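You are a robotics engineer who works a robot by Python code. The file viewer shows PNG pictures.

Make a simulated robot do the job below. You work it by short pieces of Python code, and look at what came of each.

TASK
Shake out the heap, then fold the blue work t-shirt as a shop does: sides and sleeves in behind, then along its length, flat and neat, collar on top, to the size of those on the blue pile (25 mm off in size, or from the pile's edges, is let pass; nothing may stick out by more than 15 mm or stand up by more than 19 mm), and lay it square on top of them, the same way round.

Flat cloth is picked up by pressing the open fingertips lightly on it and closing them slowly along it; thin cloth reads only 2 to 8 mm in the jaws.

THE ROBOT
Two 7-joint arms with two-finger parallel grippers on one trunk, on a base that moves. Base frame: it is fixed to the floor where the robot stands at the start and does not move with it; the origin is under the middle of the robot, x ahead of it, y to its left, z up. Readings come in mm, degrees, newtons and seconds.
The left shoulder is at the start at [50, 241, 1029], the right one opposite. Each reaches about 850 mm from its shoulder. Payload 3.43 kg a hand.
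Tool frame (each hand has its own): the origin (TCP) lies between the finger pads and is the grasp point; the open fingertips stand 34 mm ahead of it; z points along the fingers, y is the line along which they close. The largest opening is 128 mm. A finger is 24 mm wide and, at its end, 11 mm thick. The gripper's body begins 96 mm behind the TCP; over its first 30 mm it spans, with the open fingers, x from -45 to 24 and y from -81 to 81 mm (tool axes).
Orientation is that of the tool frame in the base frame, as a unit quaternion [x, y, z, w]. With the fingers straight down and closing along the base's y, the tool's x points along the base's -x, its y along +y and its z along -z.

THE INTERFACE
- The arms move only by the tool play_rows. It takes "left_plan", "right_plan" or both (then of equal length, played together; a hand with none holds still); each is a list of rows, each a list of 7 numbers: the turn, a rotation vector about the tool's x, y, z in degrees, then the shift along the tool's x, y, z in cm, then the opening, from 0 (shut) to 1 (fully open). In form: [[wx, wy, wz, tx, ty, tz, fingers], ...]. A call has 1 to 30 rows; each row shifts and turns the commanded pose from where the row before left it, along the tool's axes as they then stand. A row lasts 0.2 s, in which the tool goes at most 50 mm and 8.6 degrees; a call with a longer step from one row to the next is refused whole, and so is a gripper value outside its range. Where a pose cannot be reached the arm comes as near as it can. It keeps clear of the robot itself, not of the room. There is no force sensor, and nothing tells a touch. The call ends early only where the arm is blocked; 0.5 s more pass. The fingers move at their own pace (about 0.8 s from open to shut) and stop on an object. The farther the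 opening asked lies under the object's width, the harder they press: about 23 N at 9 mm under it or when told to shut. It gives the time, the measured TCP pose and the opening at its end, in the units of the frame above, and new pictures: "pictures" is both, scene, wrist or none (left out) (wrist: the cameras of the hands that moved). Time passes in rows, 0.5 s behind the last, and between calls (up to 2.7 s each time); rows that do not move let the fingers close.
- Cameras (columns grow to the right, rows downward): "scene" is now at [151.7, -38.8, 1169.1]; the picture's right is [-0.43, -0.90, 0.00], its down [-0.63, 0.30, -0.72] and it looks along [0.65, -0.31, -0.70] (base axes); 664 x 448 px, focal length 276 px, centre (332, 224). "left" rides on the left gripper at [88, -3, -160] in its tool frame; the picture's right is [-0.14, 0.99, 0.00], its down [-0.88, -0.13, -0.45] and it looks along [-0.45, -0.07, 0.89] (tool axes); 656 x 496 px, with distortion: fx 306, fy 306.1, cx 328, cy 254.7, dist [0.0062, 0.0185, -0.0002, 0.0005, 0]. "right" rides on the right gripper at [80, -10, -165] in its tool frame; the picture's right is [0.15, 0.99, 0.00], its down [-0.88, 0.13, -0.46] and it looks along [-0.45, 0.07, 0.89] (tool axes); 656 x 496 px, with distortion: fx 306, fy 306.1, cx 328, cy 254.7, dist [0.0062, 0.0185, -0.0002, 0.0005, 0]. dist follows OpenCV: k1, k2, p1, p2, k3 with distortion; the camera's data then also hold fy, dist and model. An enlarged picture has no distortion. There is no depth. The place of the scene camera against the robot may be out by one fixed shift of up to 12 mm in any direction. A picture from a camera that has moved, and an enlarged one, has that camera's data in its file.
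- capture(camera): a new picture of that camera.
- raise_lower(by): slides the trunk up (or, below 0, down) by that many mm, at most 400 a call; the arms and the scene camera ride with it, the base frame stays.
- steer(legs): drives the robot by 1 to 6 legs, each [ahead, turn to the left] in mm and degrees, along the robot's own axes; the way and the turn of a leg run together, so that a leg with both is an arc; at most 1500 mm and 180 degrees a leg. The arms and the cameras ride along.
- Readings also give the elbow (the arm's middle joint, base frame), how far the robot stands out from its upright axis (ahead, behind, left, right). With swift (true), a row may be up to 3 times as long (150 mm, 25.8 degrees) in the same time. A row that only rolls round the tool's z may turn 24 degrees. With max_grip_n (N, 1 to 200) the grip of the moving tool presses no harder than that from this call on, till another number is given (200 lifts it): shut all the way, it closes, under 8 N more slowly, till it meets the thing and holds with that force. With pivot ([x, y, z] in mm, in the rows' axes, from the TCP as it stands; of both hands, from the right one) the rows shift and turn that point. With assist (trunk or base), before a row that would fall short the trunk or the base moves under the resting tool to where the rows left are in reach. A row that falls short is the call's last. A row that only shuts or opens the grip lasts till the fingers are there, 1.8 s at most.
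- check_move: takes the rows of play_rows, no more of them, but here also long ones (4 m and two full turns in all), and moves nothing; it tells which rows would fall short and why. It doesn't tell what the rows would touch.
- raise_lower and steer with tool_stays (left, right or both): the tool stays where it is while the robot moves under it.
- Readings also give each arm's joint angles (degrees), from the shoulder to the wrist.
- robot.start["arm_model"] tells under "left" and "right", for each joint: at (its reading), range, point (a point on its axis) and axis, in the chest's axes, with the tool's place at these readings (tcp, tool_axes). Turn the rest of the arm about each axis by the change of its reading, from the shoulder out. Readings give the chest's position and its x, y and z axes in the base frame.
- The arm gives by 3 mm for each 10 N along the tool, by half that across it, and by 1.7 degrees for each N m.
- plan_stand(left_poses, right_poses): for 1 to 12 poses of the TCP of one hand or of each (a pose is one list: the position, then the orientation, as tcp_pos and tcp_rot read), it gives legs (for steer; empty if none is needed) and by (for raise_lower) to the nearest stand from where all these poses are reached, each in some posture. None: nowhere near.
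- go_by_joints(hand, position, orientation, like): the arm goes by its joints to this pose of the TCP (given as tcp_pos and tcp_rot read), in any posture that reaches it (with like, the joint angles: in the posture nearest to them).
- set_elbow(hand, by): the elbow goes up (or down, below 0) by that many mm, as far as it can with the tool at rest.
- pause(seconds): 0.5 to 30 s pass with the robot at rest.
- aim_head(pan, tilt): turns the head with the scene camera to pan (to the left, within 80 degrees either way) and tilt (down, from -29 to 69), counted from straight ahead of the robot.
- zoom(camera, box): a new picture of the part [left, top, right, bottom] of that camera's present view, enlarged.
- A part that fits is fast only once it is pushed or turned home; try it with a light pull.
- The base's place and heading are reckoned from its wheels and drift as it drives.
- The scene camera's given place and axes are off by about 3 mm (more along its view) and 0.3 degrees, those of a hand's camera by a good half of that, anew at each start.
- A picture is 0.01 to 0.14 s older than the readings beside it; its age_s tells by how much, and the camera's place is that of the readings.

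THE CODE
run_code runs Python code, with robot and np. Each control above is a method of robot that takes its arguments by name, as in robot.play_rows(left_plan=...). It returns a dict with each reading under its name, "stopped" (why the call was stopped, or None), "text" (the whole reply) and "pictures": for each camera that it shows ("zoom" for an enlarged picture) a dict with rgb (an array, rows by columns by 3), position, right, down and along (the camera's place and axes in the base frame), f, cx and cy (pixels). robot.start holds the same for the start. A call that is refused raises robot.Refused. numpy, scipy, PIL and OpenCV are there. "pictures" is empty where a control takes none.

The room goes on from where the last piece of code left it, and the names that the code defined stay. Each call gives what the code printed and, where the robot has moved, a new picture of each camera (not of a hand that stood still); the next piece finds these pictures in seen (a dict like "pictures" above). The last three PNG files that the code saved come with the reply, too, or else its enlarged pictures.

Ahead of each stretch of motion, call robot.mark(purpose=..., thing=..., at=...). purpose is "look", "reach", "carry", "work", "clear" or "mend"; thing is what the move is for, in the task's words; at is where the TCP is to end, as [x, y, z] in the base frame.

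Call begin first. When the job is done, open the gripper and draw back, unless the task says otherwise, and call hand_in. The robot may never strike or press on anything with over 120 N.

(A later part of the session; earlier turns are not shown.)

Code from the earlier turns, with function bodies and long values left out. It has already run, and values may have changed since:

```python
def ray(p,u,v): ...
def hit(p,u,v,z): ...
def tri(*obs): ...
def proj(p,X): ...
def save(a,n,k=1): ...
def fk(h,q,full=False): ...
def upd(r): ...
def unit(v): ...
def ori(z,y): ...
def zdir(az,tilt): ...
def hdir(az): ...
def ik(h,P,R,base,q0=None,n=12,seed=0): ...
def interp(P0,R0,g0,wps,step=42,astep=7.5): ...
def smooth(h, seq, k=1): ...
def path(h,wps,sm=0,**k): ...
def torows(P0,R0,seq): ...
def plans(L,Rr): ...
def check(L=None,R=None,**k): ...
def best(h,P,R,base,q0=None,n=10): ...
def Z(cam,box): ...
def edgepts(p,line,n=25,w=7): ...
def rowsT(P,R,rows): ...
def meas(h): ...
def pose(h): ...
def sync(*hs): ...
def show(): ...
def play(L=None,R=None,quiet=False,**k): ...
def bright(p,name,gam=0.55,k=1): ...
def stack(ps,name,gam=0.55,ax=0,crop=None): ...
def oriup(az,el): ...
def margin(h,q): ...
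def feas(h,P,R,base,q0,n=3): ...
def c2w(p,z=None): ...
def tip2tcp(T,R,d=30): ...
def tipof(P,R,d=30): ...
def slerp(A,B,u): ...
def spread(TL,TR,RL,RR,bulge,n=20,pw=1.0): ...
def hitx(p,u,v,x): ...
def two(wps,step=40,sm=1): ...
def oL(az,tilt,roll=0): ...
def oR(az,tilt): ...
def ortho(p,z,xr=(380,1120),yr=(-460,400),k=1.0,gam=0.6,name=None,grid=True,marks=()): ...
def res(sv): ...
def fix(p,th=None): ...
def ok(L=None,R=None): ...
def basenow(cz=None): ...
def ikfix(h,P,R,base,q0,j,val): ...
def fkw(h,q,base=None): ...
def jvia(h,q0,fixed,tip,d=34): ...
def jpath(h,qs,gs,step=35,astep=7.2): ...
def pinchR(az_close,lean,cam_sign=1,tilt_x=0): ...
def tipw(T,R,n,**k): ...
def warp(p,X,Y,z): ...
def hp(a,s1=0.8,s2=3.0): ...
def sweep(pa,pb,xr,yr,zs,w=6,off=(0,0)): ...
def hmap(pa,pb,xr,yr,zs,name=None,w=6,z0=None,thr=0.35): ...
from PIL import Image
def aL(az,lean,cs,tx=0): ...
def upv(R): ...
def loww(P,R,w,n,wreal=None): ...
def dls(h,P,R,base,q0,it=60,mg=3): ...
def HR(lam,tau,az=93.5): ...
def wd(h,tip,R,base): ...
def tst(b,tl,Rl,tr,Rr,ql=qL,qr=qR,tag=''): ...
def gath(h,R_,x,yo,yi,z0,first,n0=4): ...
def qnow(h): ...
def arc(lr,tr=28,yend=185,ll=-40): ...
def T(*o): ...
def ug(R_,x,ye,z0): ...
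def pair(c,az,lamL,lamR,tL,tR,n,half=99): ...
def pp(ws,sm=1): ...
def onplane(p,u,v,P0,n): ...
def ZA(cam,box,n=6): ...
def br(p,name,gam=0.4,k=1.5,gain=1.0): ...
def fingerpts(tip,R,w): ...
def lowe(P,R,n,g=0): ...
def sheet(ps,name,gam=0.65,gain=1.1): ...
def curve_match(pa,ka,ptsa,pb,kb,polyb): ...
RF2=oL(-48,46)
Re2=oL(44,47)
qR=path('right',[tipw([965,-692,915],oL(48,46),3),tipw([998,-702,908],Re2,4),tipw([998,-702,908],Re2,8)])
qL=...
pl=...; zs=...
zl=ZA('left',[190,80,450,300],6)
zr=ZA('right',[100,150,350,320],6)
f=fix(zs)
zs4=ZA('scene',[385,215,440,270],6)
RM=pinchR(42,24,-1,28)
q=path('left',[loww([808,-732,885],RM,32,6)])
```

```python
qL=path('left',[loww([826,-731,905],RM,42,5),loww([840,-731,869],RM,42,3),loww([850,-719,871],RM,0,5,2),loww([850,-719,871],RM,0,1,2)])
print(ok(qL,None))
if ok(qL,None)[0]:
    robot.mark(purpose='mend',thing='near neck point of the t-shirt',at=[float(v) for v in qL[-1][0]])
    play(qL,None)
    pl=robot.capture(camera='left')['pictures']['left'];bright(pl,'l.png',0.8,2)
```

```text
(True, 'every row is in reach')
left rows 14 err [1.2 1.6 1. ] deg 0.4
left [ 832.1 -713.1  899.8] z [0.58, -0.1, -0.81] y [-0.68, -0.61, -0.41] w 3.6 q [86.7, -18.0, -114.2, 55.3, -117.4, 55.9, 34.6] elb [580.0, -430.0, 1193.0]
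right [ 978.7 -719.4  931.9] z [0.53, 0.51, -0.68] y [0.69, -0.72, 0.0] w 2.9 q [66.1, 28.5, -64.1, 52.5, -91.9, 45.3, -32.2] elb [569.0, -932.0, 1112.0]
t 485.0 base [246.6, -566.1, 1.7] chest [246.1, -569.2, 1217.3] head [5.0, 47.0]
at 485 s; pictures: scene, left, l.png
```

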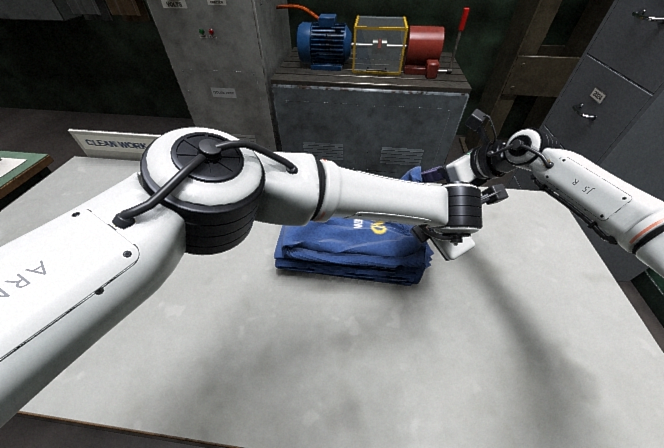

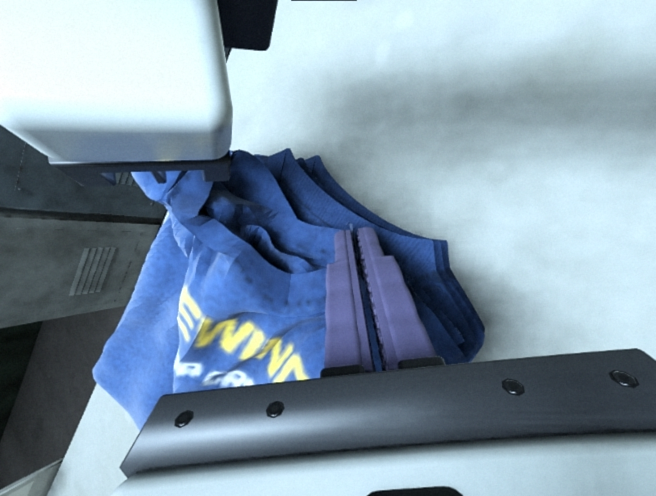

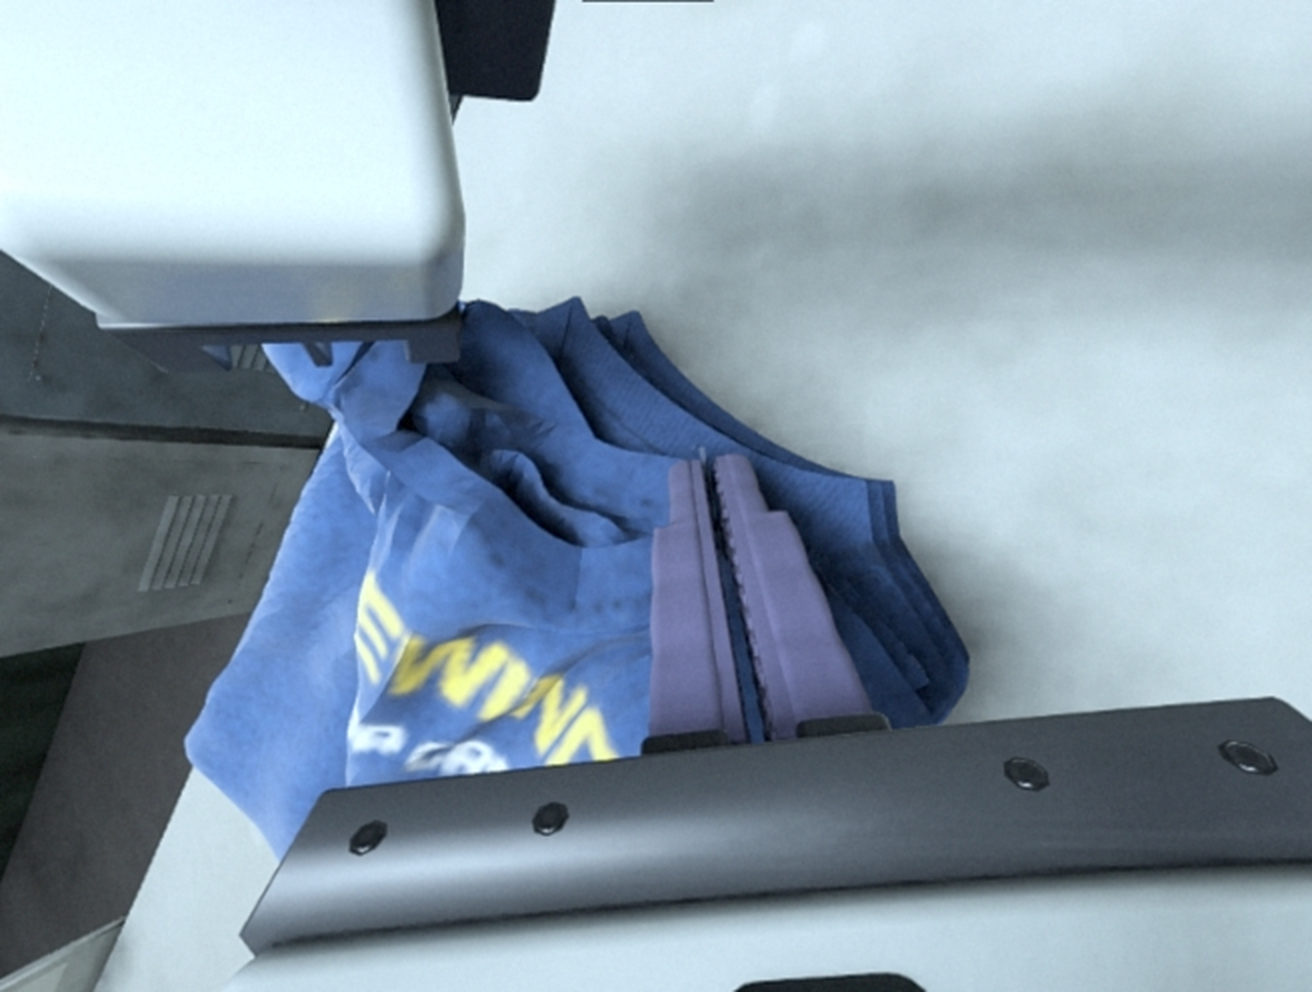

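```python
RM2=pinchR(42,20,-1,28)
Re3=oL(40,47)
qL=path('left',[tipw([842,-722,895],RM,2),tipw([814,-734,900],RM2,5)])
qR=path('right',[tipw([1014,-720,902],Re3,7)])
print(ok(qL,qR))
if ok(qL,qR)[0]:
    robot.mark(purpose='mend',thing='shoulders of the t-shirt',at=[float(v) for v in qL[-1][0]])
    play(qL,qR)
    pr=robot.capture(camera='right')['pictures']['right'];bright(pr,'a.png',0.6,2)
    pl=robot.capture(camera='left')['pictures']['left'];bright(pl,'l.png',0.8,2)
    zs=ZA('scene',[265,150,455,290],4);br(zs,'s.png',0.7,2,1.0)
```

```text
(True, 'every row is in reach')
left rows 7 err [0.8 1.1 0.4] deg 0.3
right rows 7 err [-0.8 -0.4  0.5] deg 0.1
left [ 796.5 -727.9  928.6] z [0.54, -0.14, -0.83] y [-0.7, -0.63, -0.34] w 3.6 q [90.7, -15.8, -110.1, 64.4, -114.8, 59.6, 38.3] elb [585.0, -420.0, 1214.0]
right [ 994.2 -736.4  925.7] z [0.56, 0.47, -0.68] y [0.64, -0.77, -0.0] w 2.9 q [66.7, 27.0, -63.9, 47.6, -92.2, 44.0, -32.0] elb [573.0, -925.0, 1113.0]
t 487.1 base [246.5, -566.1, 1.7] chest [246.4, -569.4, 1217.3] head [5.0, 47.0]
at 487 s; pictures: scene, right, left, a.png, l.png, s.png
```

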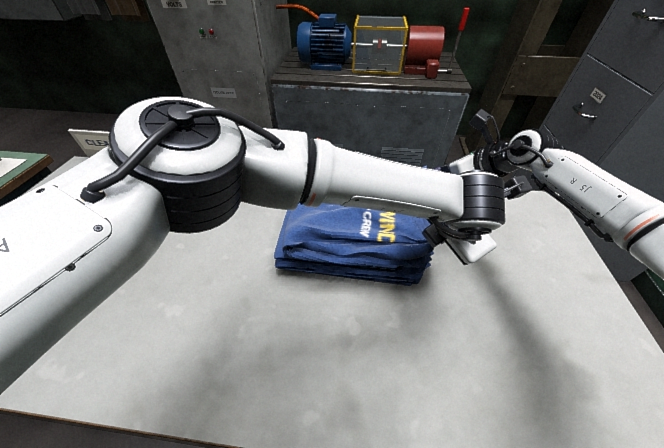

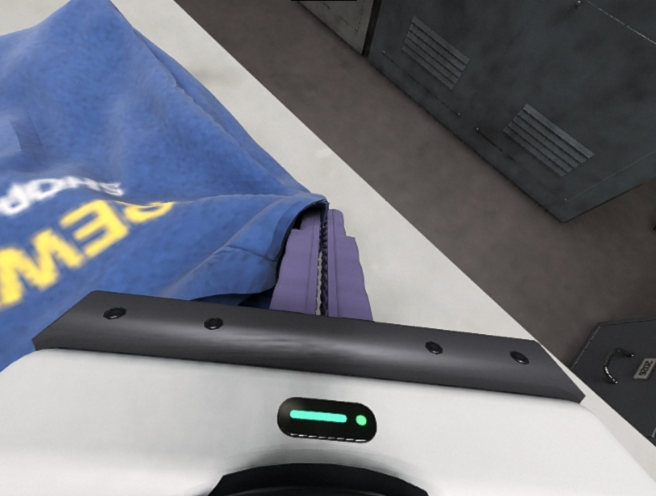

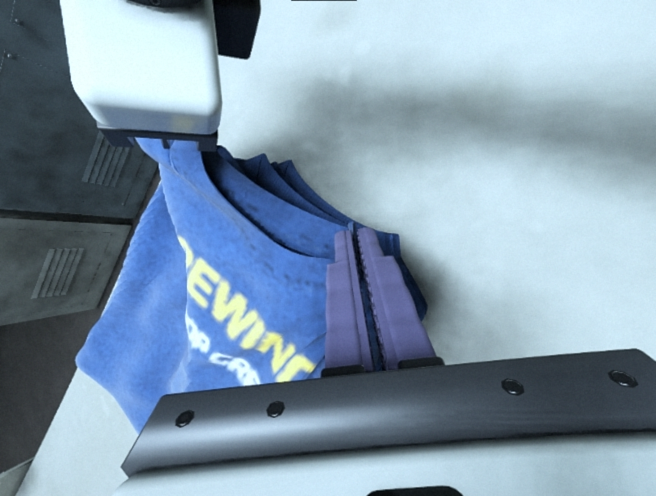

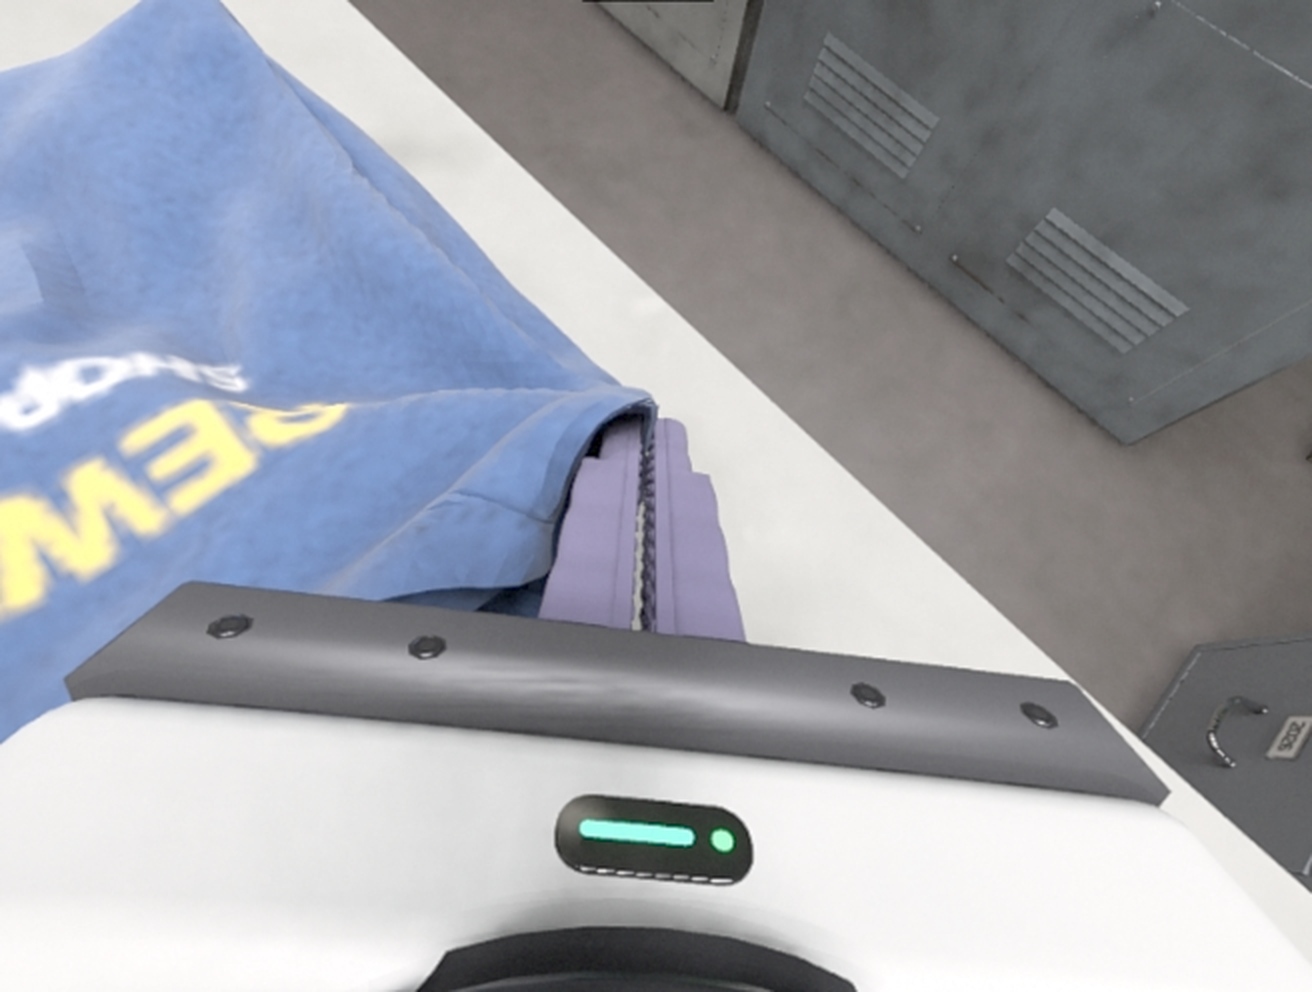

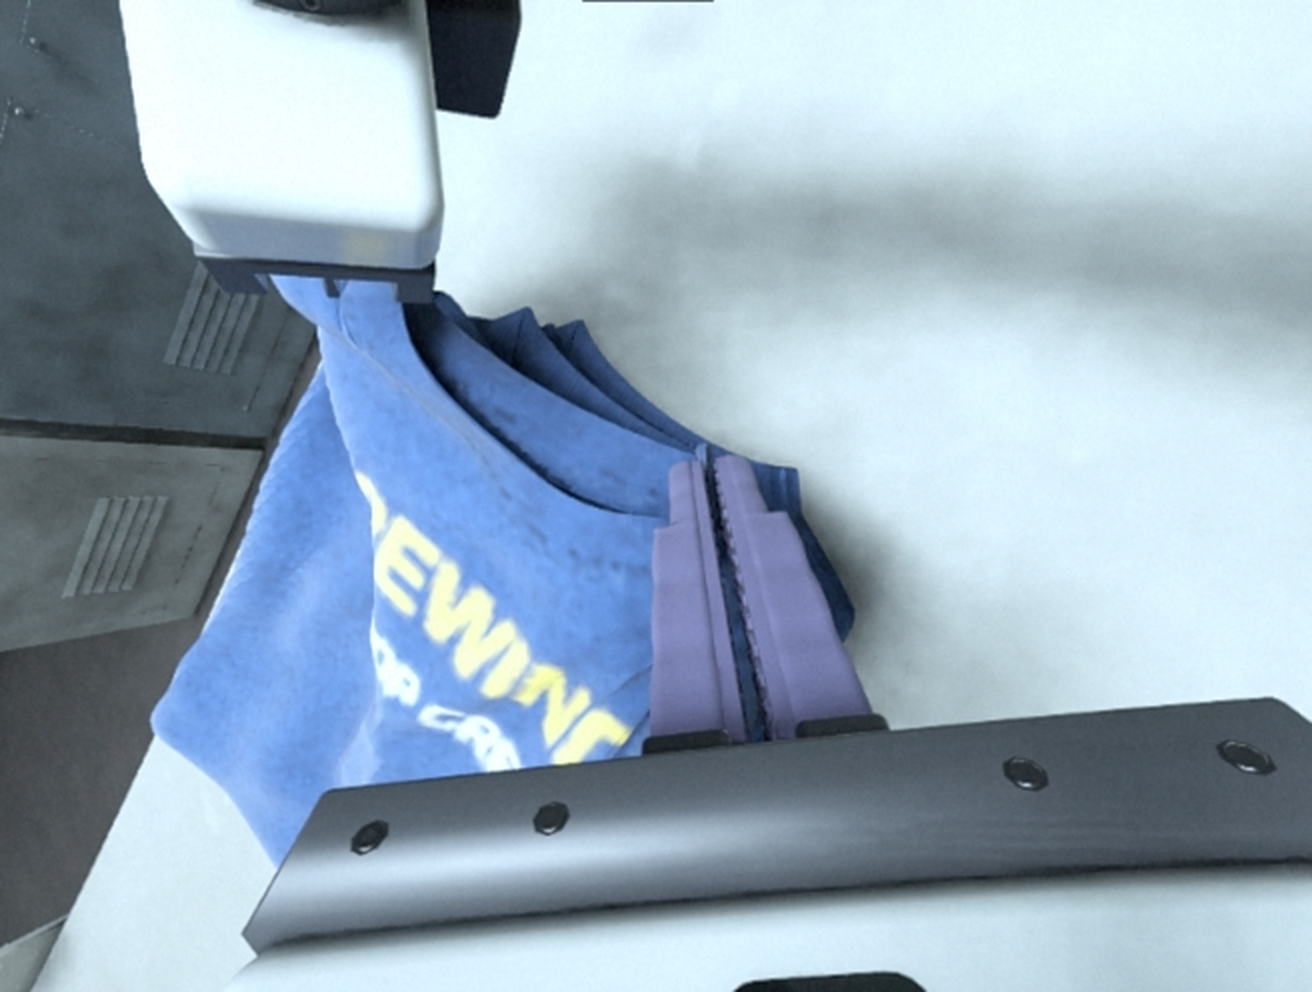

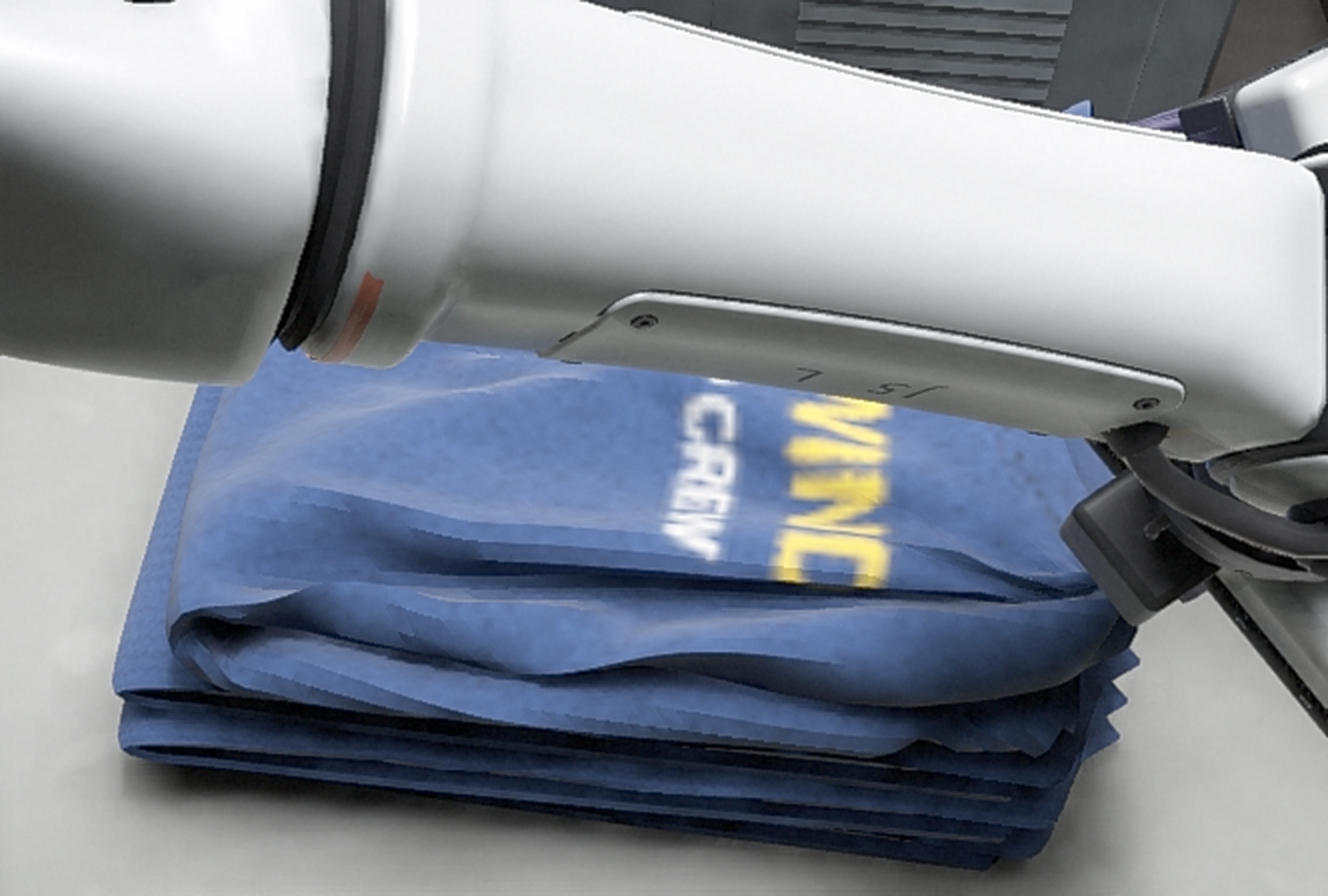

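```python
qL=path('left',[tipw([815,-729,879],RM2,3),tipw([811,-733,878],RM2,2,g=30/128),tipw([798,-748,888],RM2,2),tipw([785,-735,935],RM2,2),tipw([800,-620,985],oL(-35,28),5)])
qR=path('right',[tipw([1018,-714,876],Re3,3),tipw([1018,-716,876],Re3,2,g=24/128),tipw([1012,-748,884],Re3,2),tipw([995,-775,915],Re3,2),tipw([960,-790,950],oL(50,42),5)])
print(ok(qL,qR))
if ok(qL,qR)[0]:
    robot.mark(purpose='mend',thing='shoulders of the t-shirt',at=[float(v) for v in qL[2][0]])
    play(qL,qR)
    pr=robot.capture(camera='right')['pictures']['right'];bright(pr,'a.png',0.6,2)
    pl=robot.capture(camera='left')['pictures']['left'];ortho(pl,882,(720,1080),(-800,-360),2.4,gam=0.8,name='o.png')
    zs=ZA('scene',[265,150,455,290],4);br(zs,'s.png',0.7,2,1.0)
```

```text
(True, 'every row is in reach')
left rows 14 err [0.6 0.4 0.4] deg 0.2
right rows 14 err [-1.2 -0.5  0.2] deg 0.1
left [ 787.5 -610.4 1015.4] z [0.38, -0.27, -0.88] y [-0.57, -0.82, 0.0] w 29.6 q [94.1, 13.4, -94.1, 88.9, -104.6, 65.4, 42.9] elb [592.0, -265.0, 1238.0]
right [ 944.2 -807.9  975.5] z [0.43, 0.51, -0.74] y [0.77, -0.64, 0.0] w 24.0 q [69.5, 39.6, -61.2, 56.8, -85.0, 60.4, -41.9] elb [548.0, -985.0, 1139.0]
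t 490.4 base [246.5, -566.1, 1.7] chest [246.3, -569.6, 1217.5] head [5.0, 47.0]
at 490 s; pictures: scene, right, left, a.png, o.png, s.png
```

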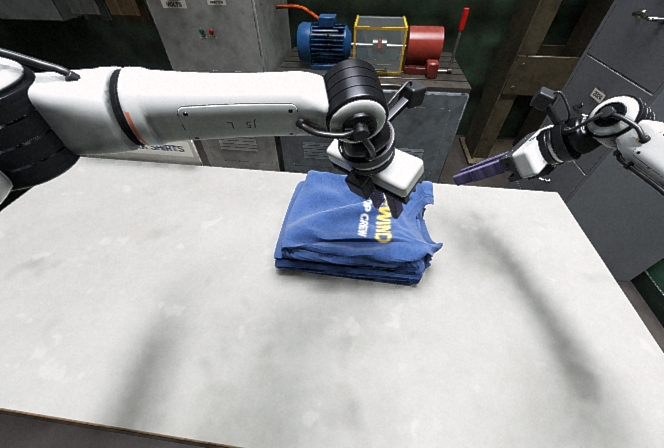

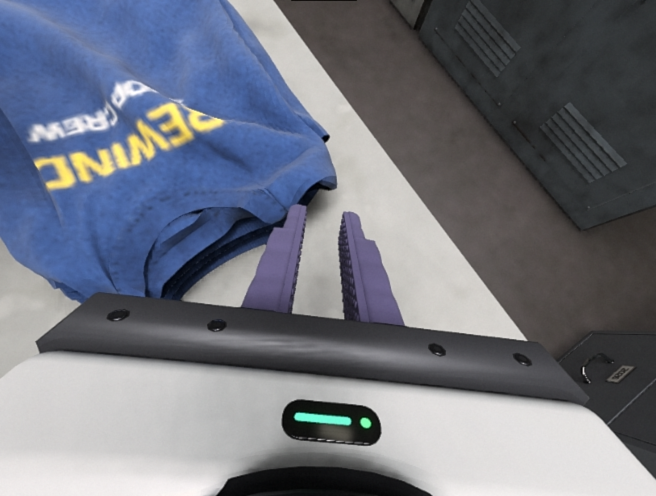

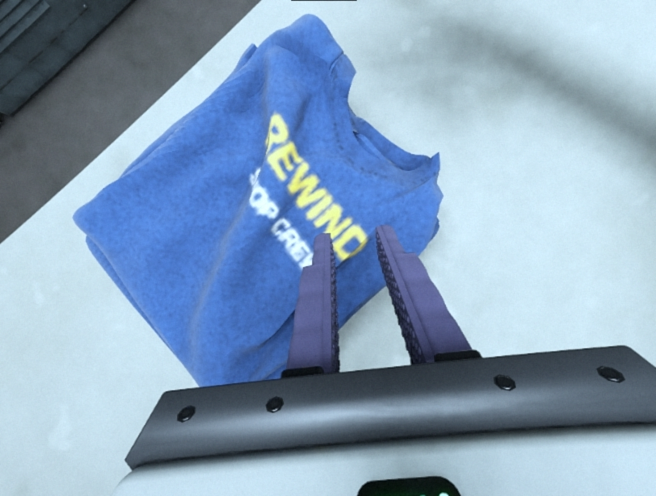

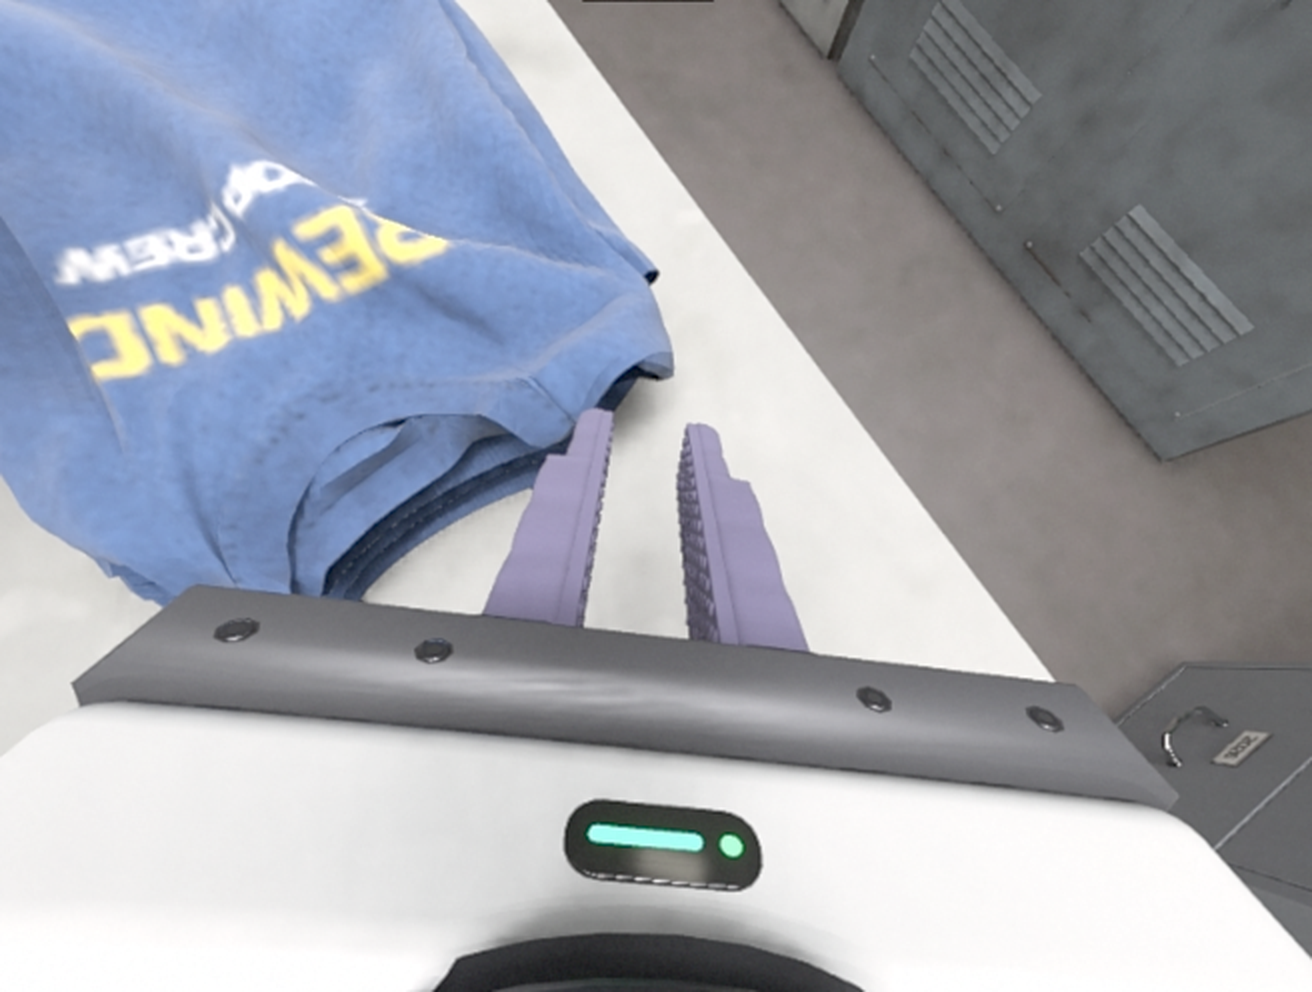

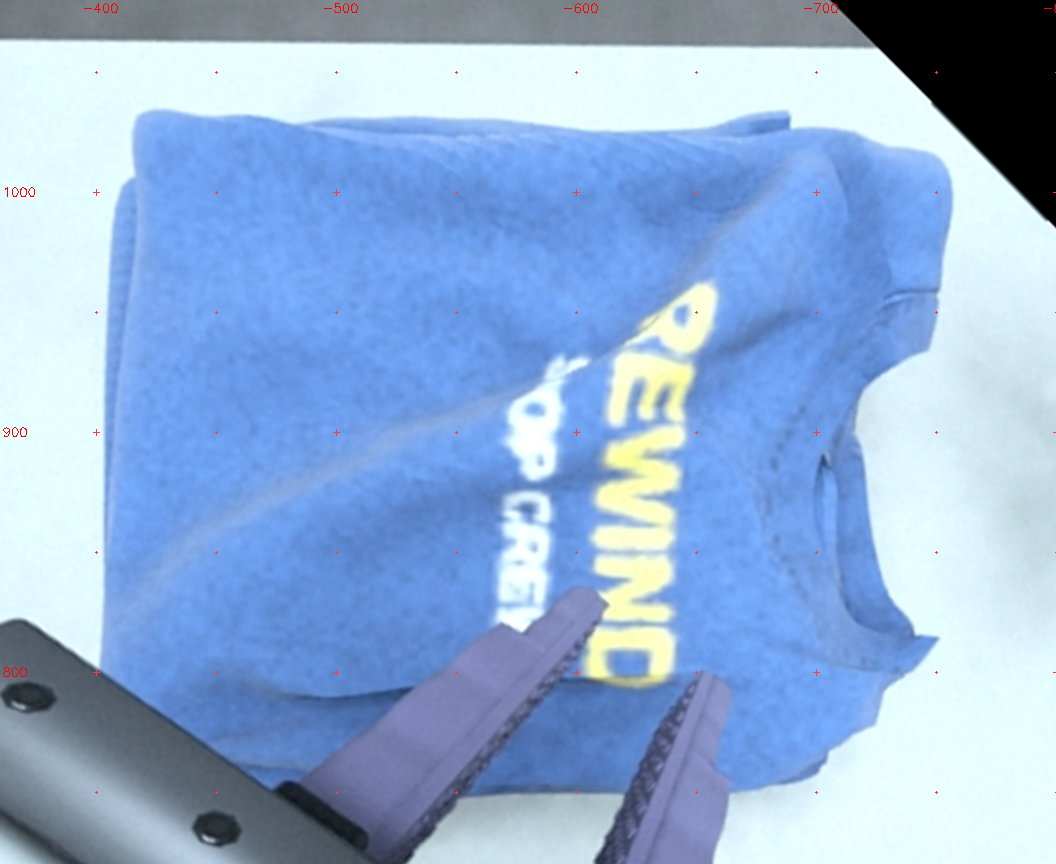

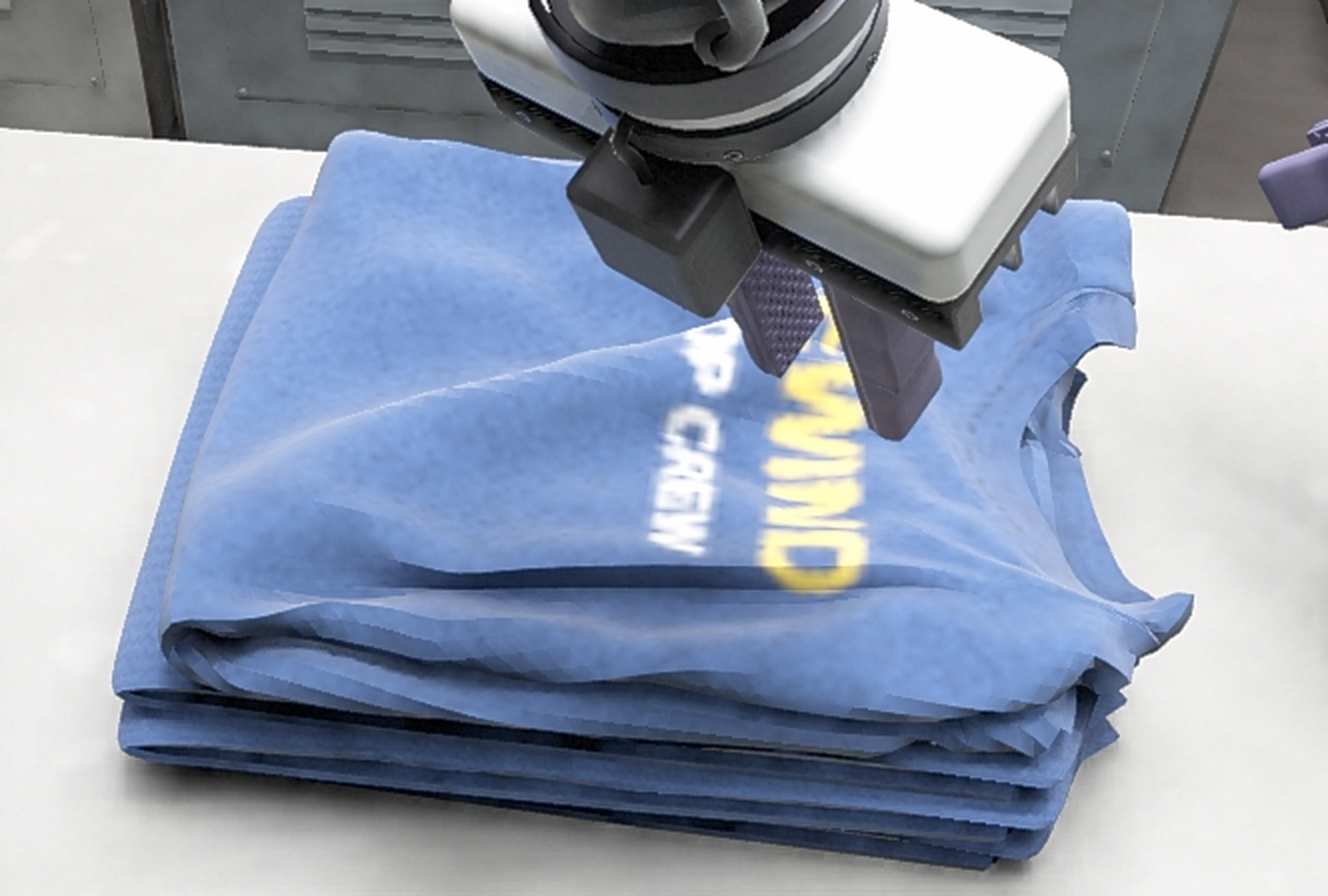

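```python
zlF=ZA('left',[60,0,460,400],8);zrF=ZA('right',[0,0,360,300],8)
H,X,Y=hmap(zlF,fix(ZA('scene',[265,150,455,290],8)),(730,1050),(-780,-380),list(range(856,926,2)),name='h.png',z0=(856,916))
H2,X,Y=hmap(zlF,zrF,(730,1050),(-780,-380),list(range(856,926,2)),name='a.png',z0=(856,916))
br(zlF,'l.png',0.85,2,1.0)
```

```text
offset 3.0 score 0.81 valid 0.57
offset 0.0 score 0.83 valid 0.50
at 490 s; pictures: h.png, a.png, l.png
```

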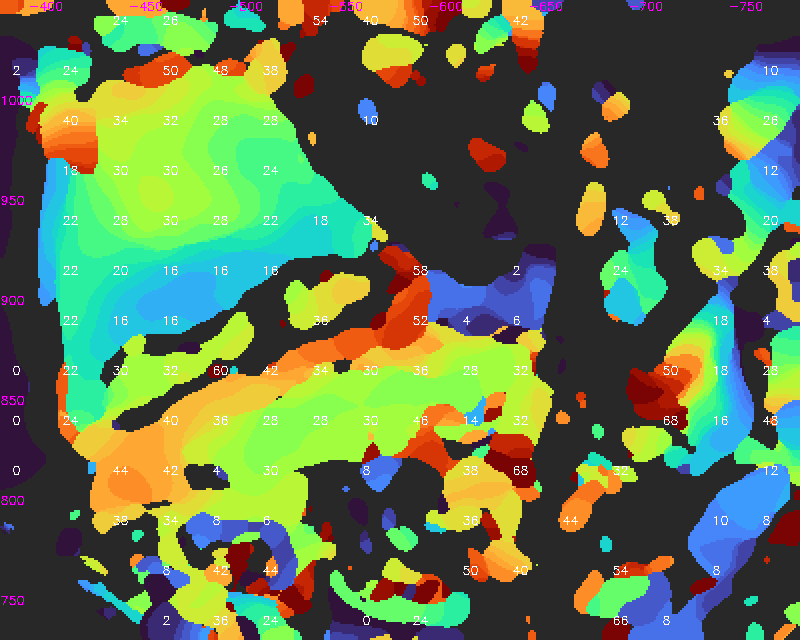

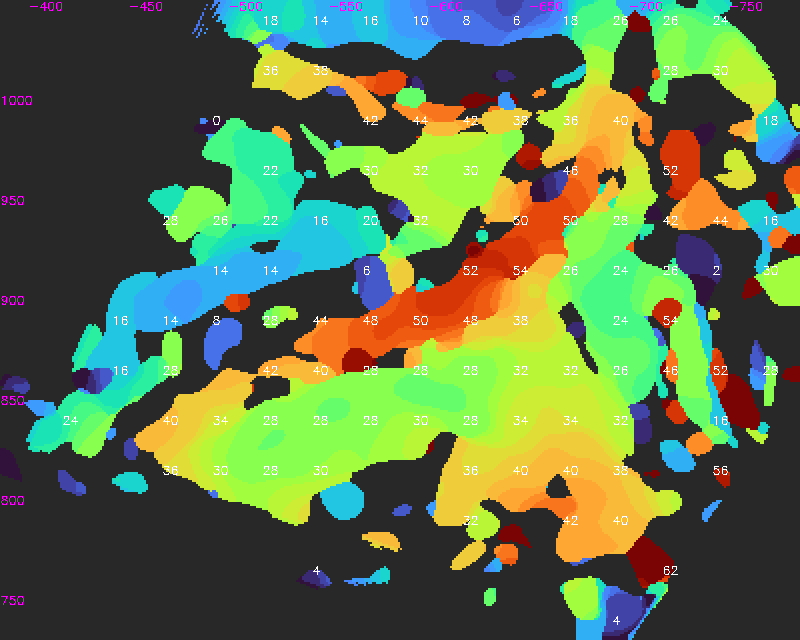

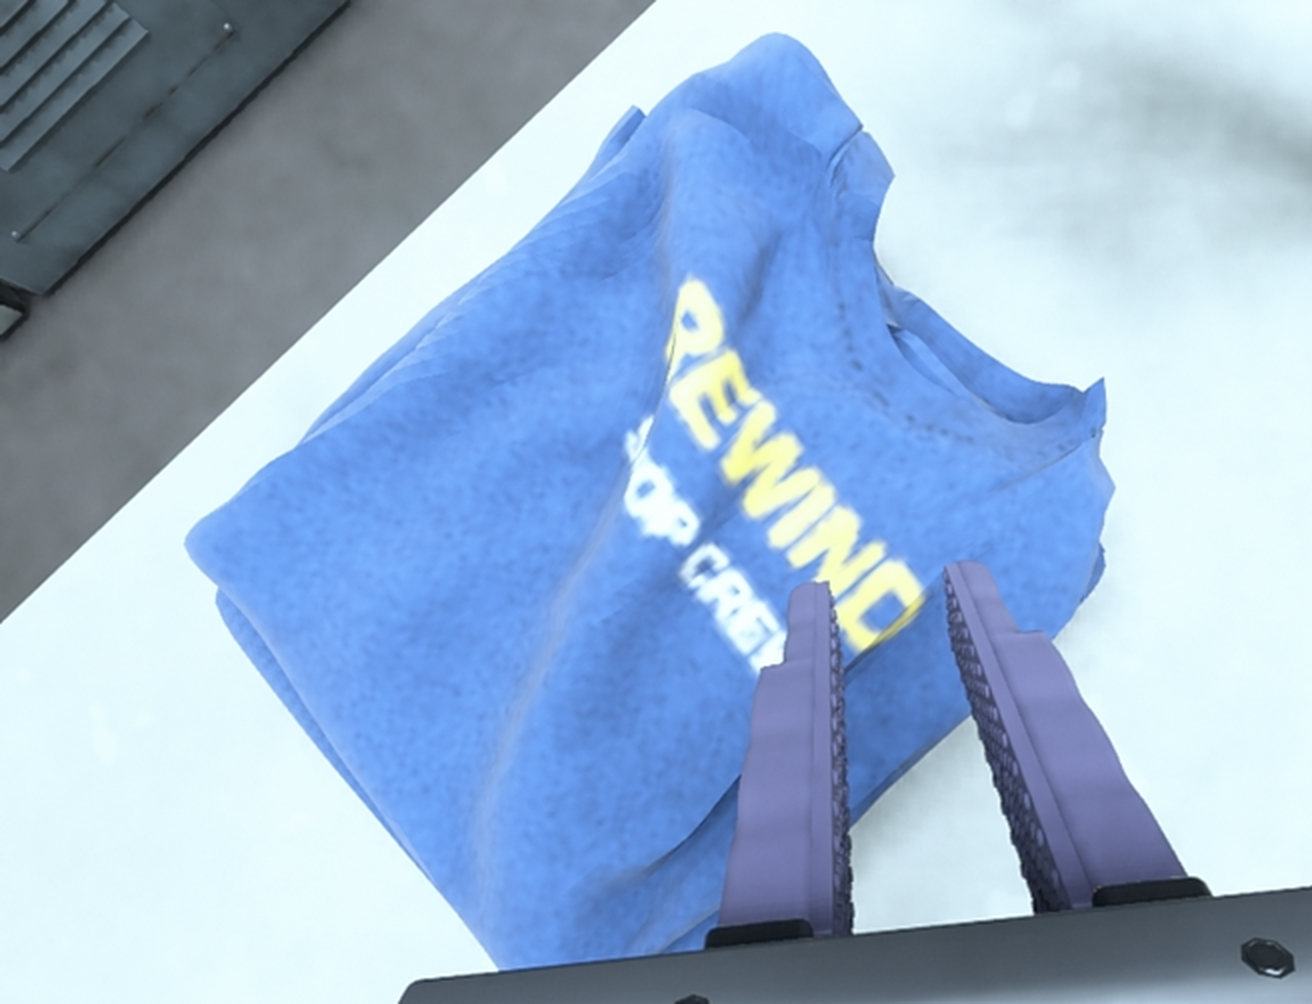

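```python
RS=oL(-8,36)
print(wd('left',np.array([992,-468,868])+RS.apply([12,0,0]),RS,basenow()),np.degrees((pose('left')[1].inv()*RS).magnitude()))
qL=path('left',[lowe([985,-478,915],RS,6),lowe([992,-470,880],RS,2),lowe([992,-468,868],RS,3)])
print(ok(qL,None))
if ok(qL,None)[0]:
    robot.mark(purpose='mend',thing='top half of the t-shirt at its length fold',at=[float(v) for v in qL[-1][0]])
    play(qL,None)
    P_,R_=meas('left');print('low edge',tipof(P_,R_,34)-R_.apply([12,0,0]))
    pl=robot.capture(camera='left')['pictures']['left'];bright(pl,'l.png',0.8,2)
    zs=ZA('scene',[265,150,455,290],4);br(zs,'s.png',0.7,2,1.0)
```

```text
581.5540448107895 28.1391339576723
(True, 'every row is in reach')
left rows 11 err [0.4 0.5 1.1] deg 0.2
left [ 982.2 -466.1  903.7] z [0.58, -0.08, -0.81] y [-0.14, -0.99, 0.0] w 0.0 q [80.4, 7.2, -97.8, 43.0, -111.6, 46.0, 37.6] elb [593.0, -297.0, 1162.0]
right [ 944.2 -807.5  976.2] z [0.43, 0.51, -0.74] y [0.77, -0.64, 0.0] w 24.0 q [69.6, 39.6, -61.2, 56.9, -85.0, 60.5, -41.8] elb [548.0, -985.0, 1138.0]
t 492.9 base [246.5, -566.1, 1.7] chest [246.1, -569.5, 1216.5] head [5.0, 47.0]
low edge [ 992.4 -467.6  869.1]
at 493 s; pictures: scene, left, l.png, s.png
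```

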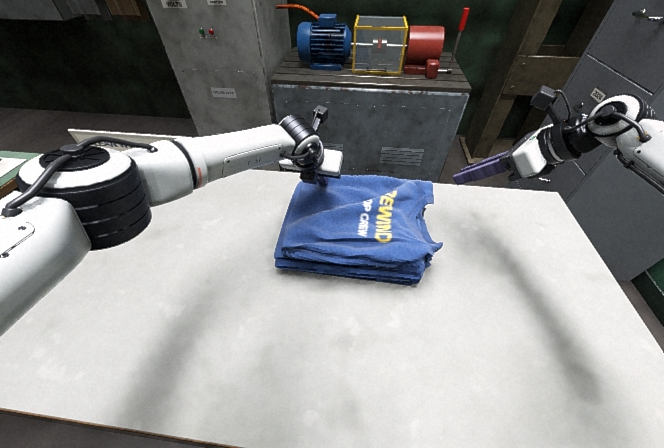

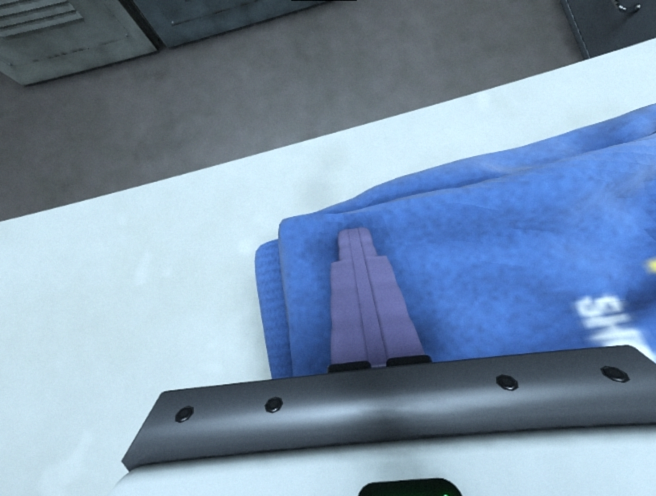

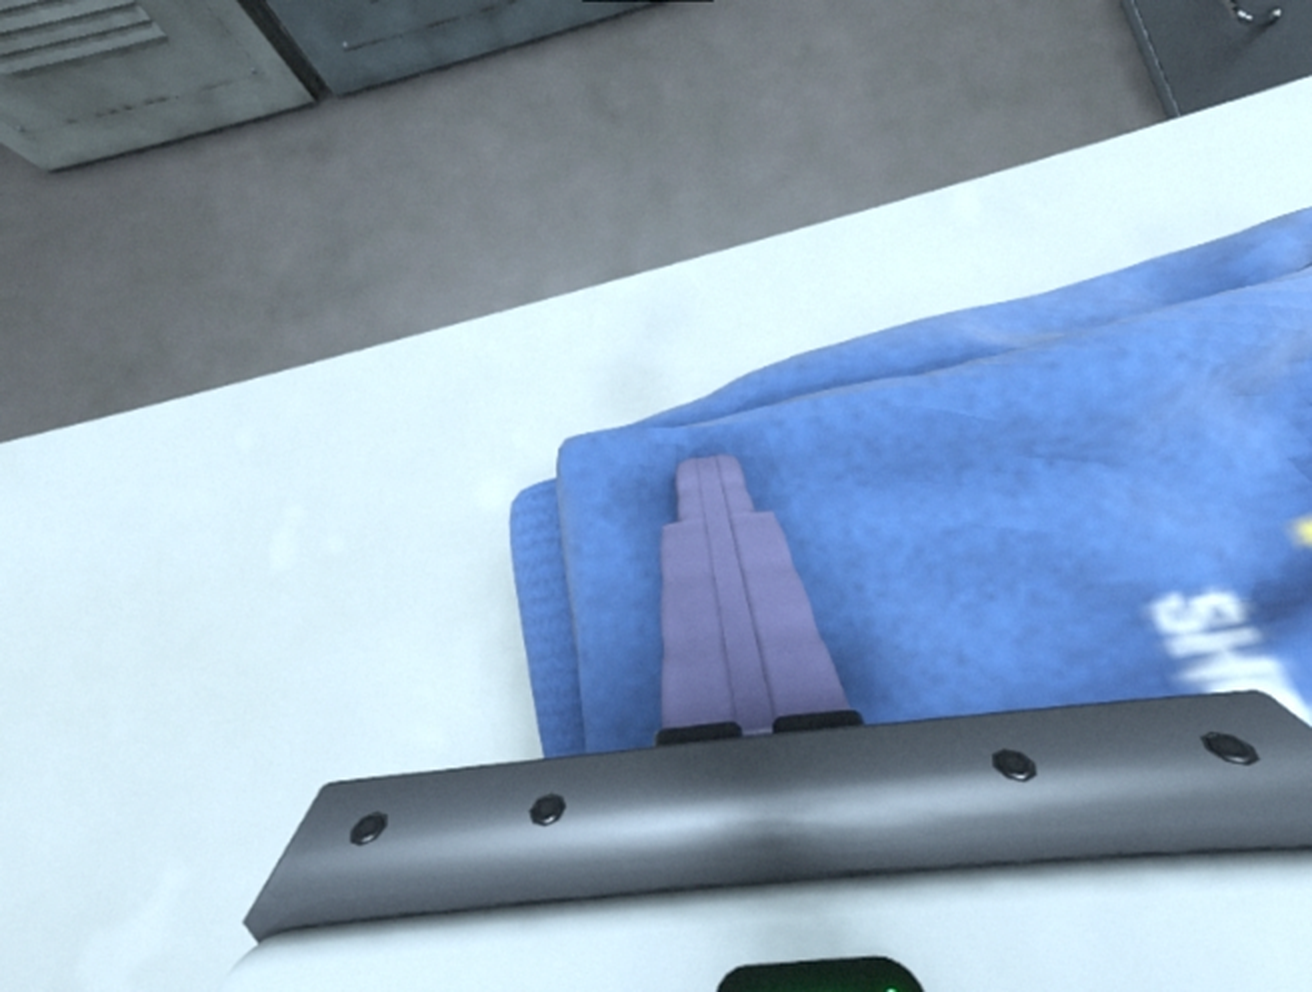

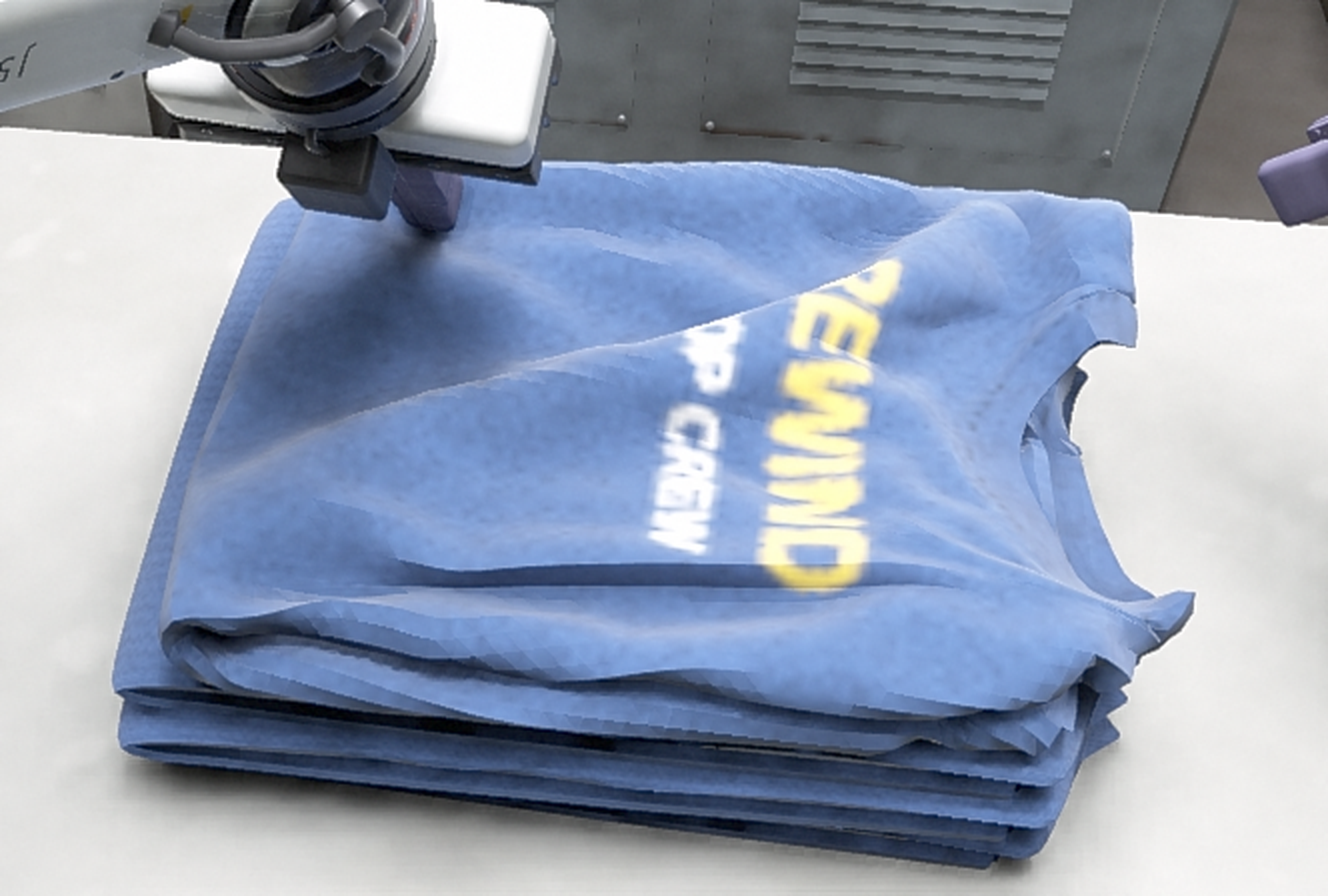

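```python
pl0=pl
qL=path('left',[lowe([993,-444,867.5],RS,4)])
play(qL,None)
P_,R_=meas('left');print('low edge',tipof(P_,R_,34)-R_.apply([12,0,0]))
pl=robot.capture(camera='left')['pictures']['left']
a=ortho(pl0,875,(900,1070),(-700,-360),2.5,gam=0.8);b=ortho(pl,875,(900,1070),(-700,-360),2.5,gam=0.8);Image.fromarray(np.vstack([a,b])).save('o.png')
zs=ZA('scene',[265,150,455,290],4);br(zs,'s.png',0.7,2,1.0)
```

```text
left rows 4 err [0.4 0.8 1.2] deg 0.3
left [ 983.2 -441.8  903.3] z [0.58, -0.08, -0.81] y [-0.13, -0.99, 0.0] w 0.0 q [80.4, 10.7, -97.4, 45.2, -111.0, 45.4, 36.0] elb [591.0, -279.0, 1162.0]
right [ 944.2 -807.4  976.2] z [0.43, 0.51, -0.74] y [0.77, -0.64, 0.0] w 24.0 q [69.6, 39.6, -61.2, 56.9, -85.0, 60.5, -41.8] elb [548.0, -985.0, 1138.0]
t 494.1 base [246.5, -566.1, 1.7] chest [246.1, -569.4, 1216.5] head [5.0, 47.0]
low edge [ 993.4 -443.3  868.8]
at 494 s; pictures: scene, left, o.png, s.png
```

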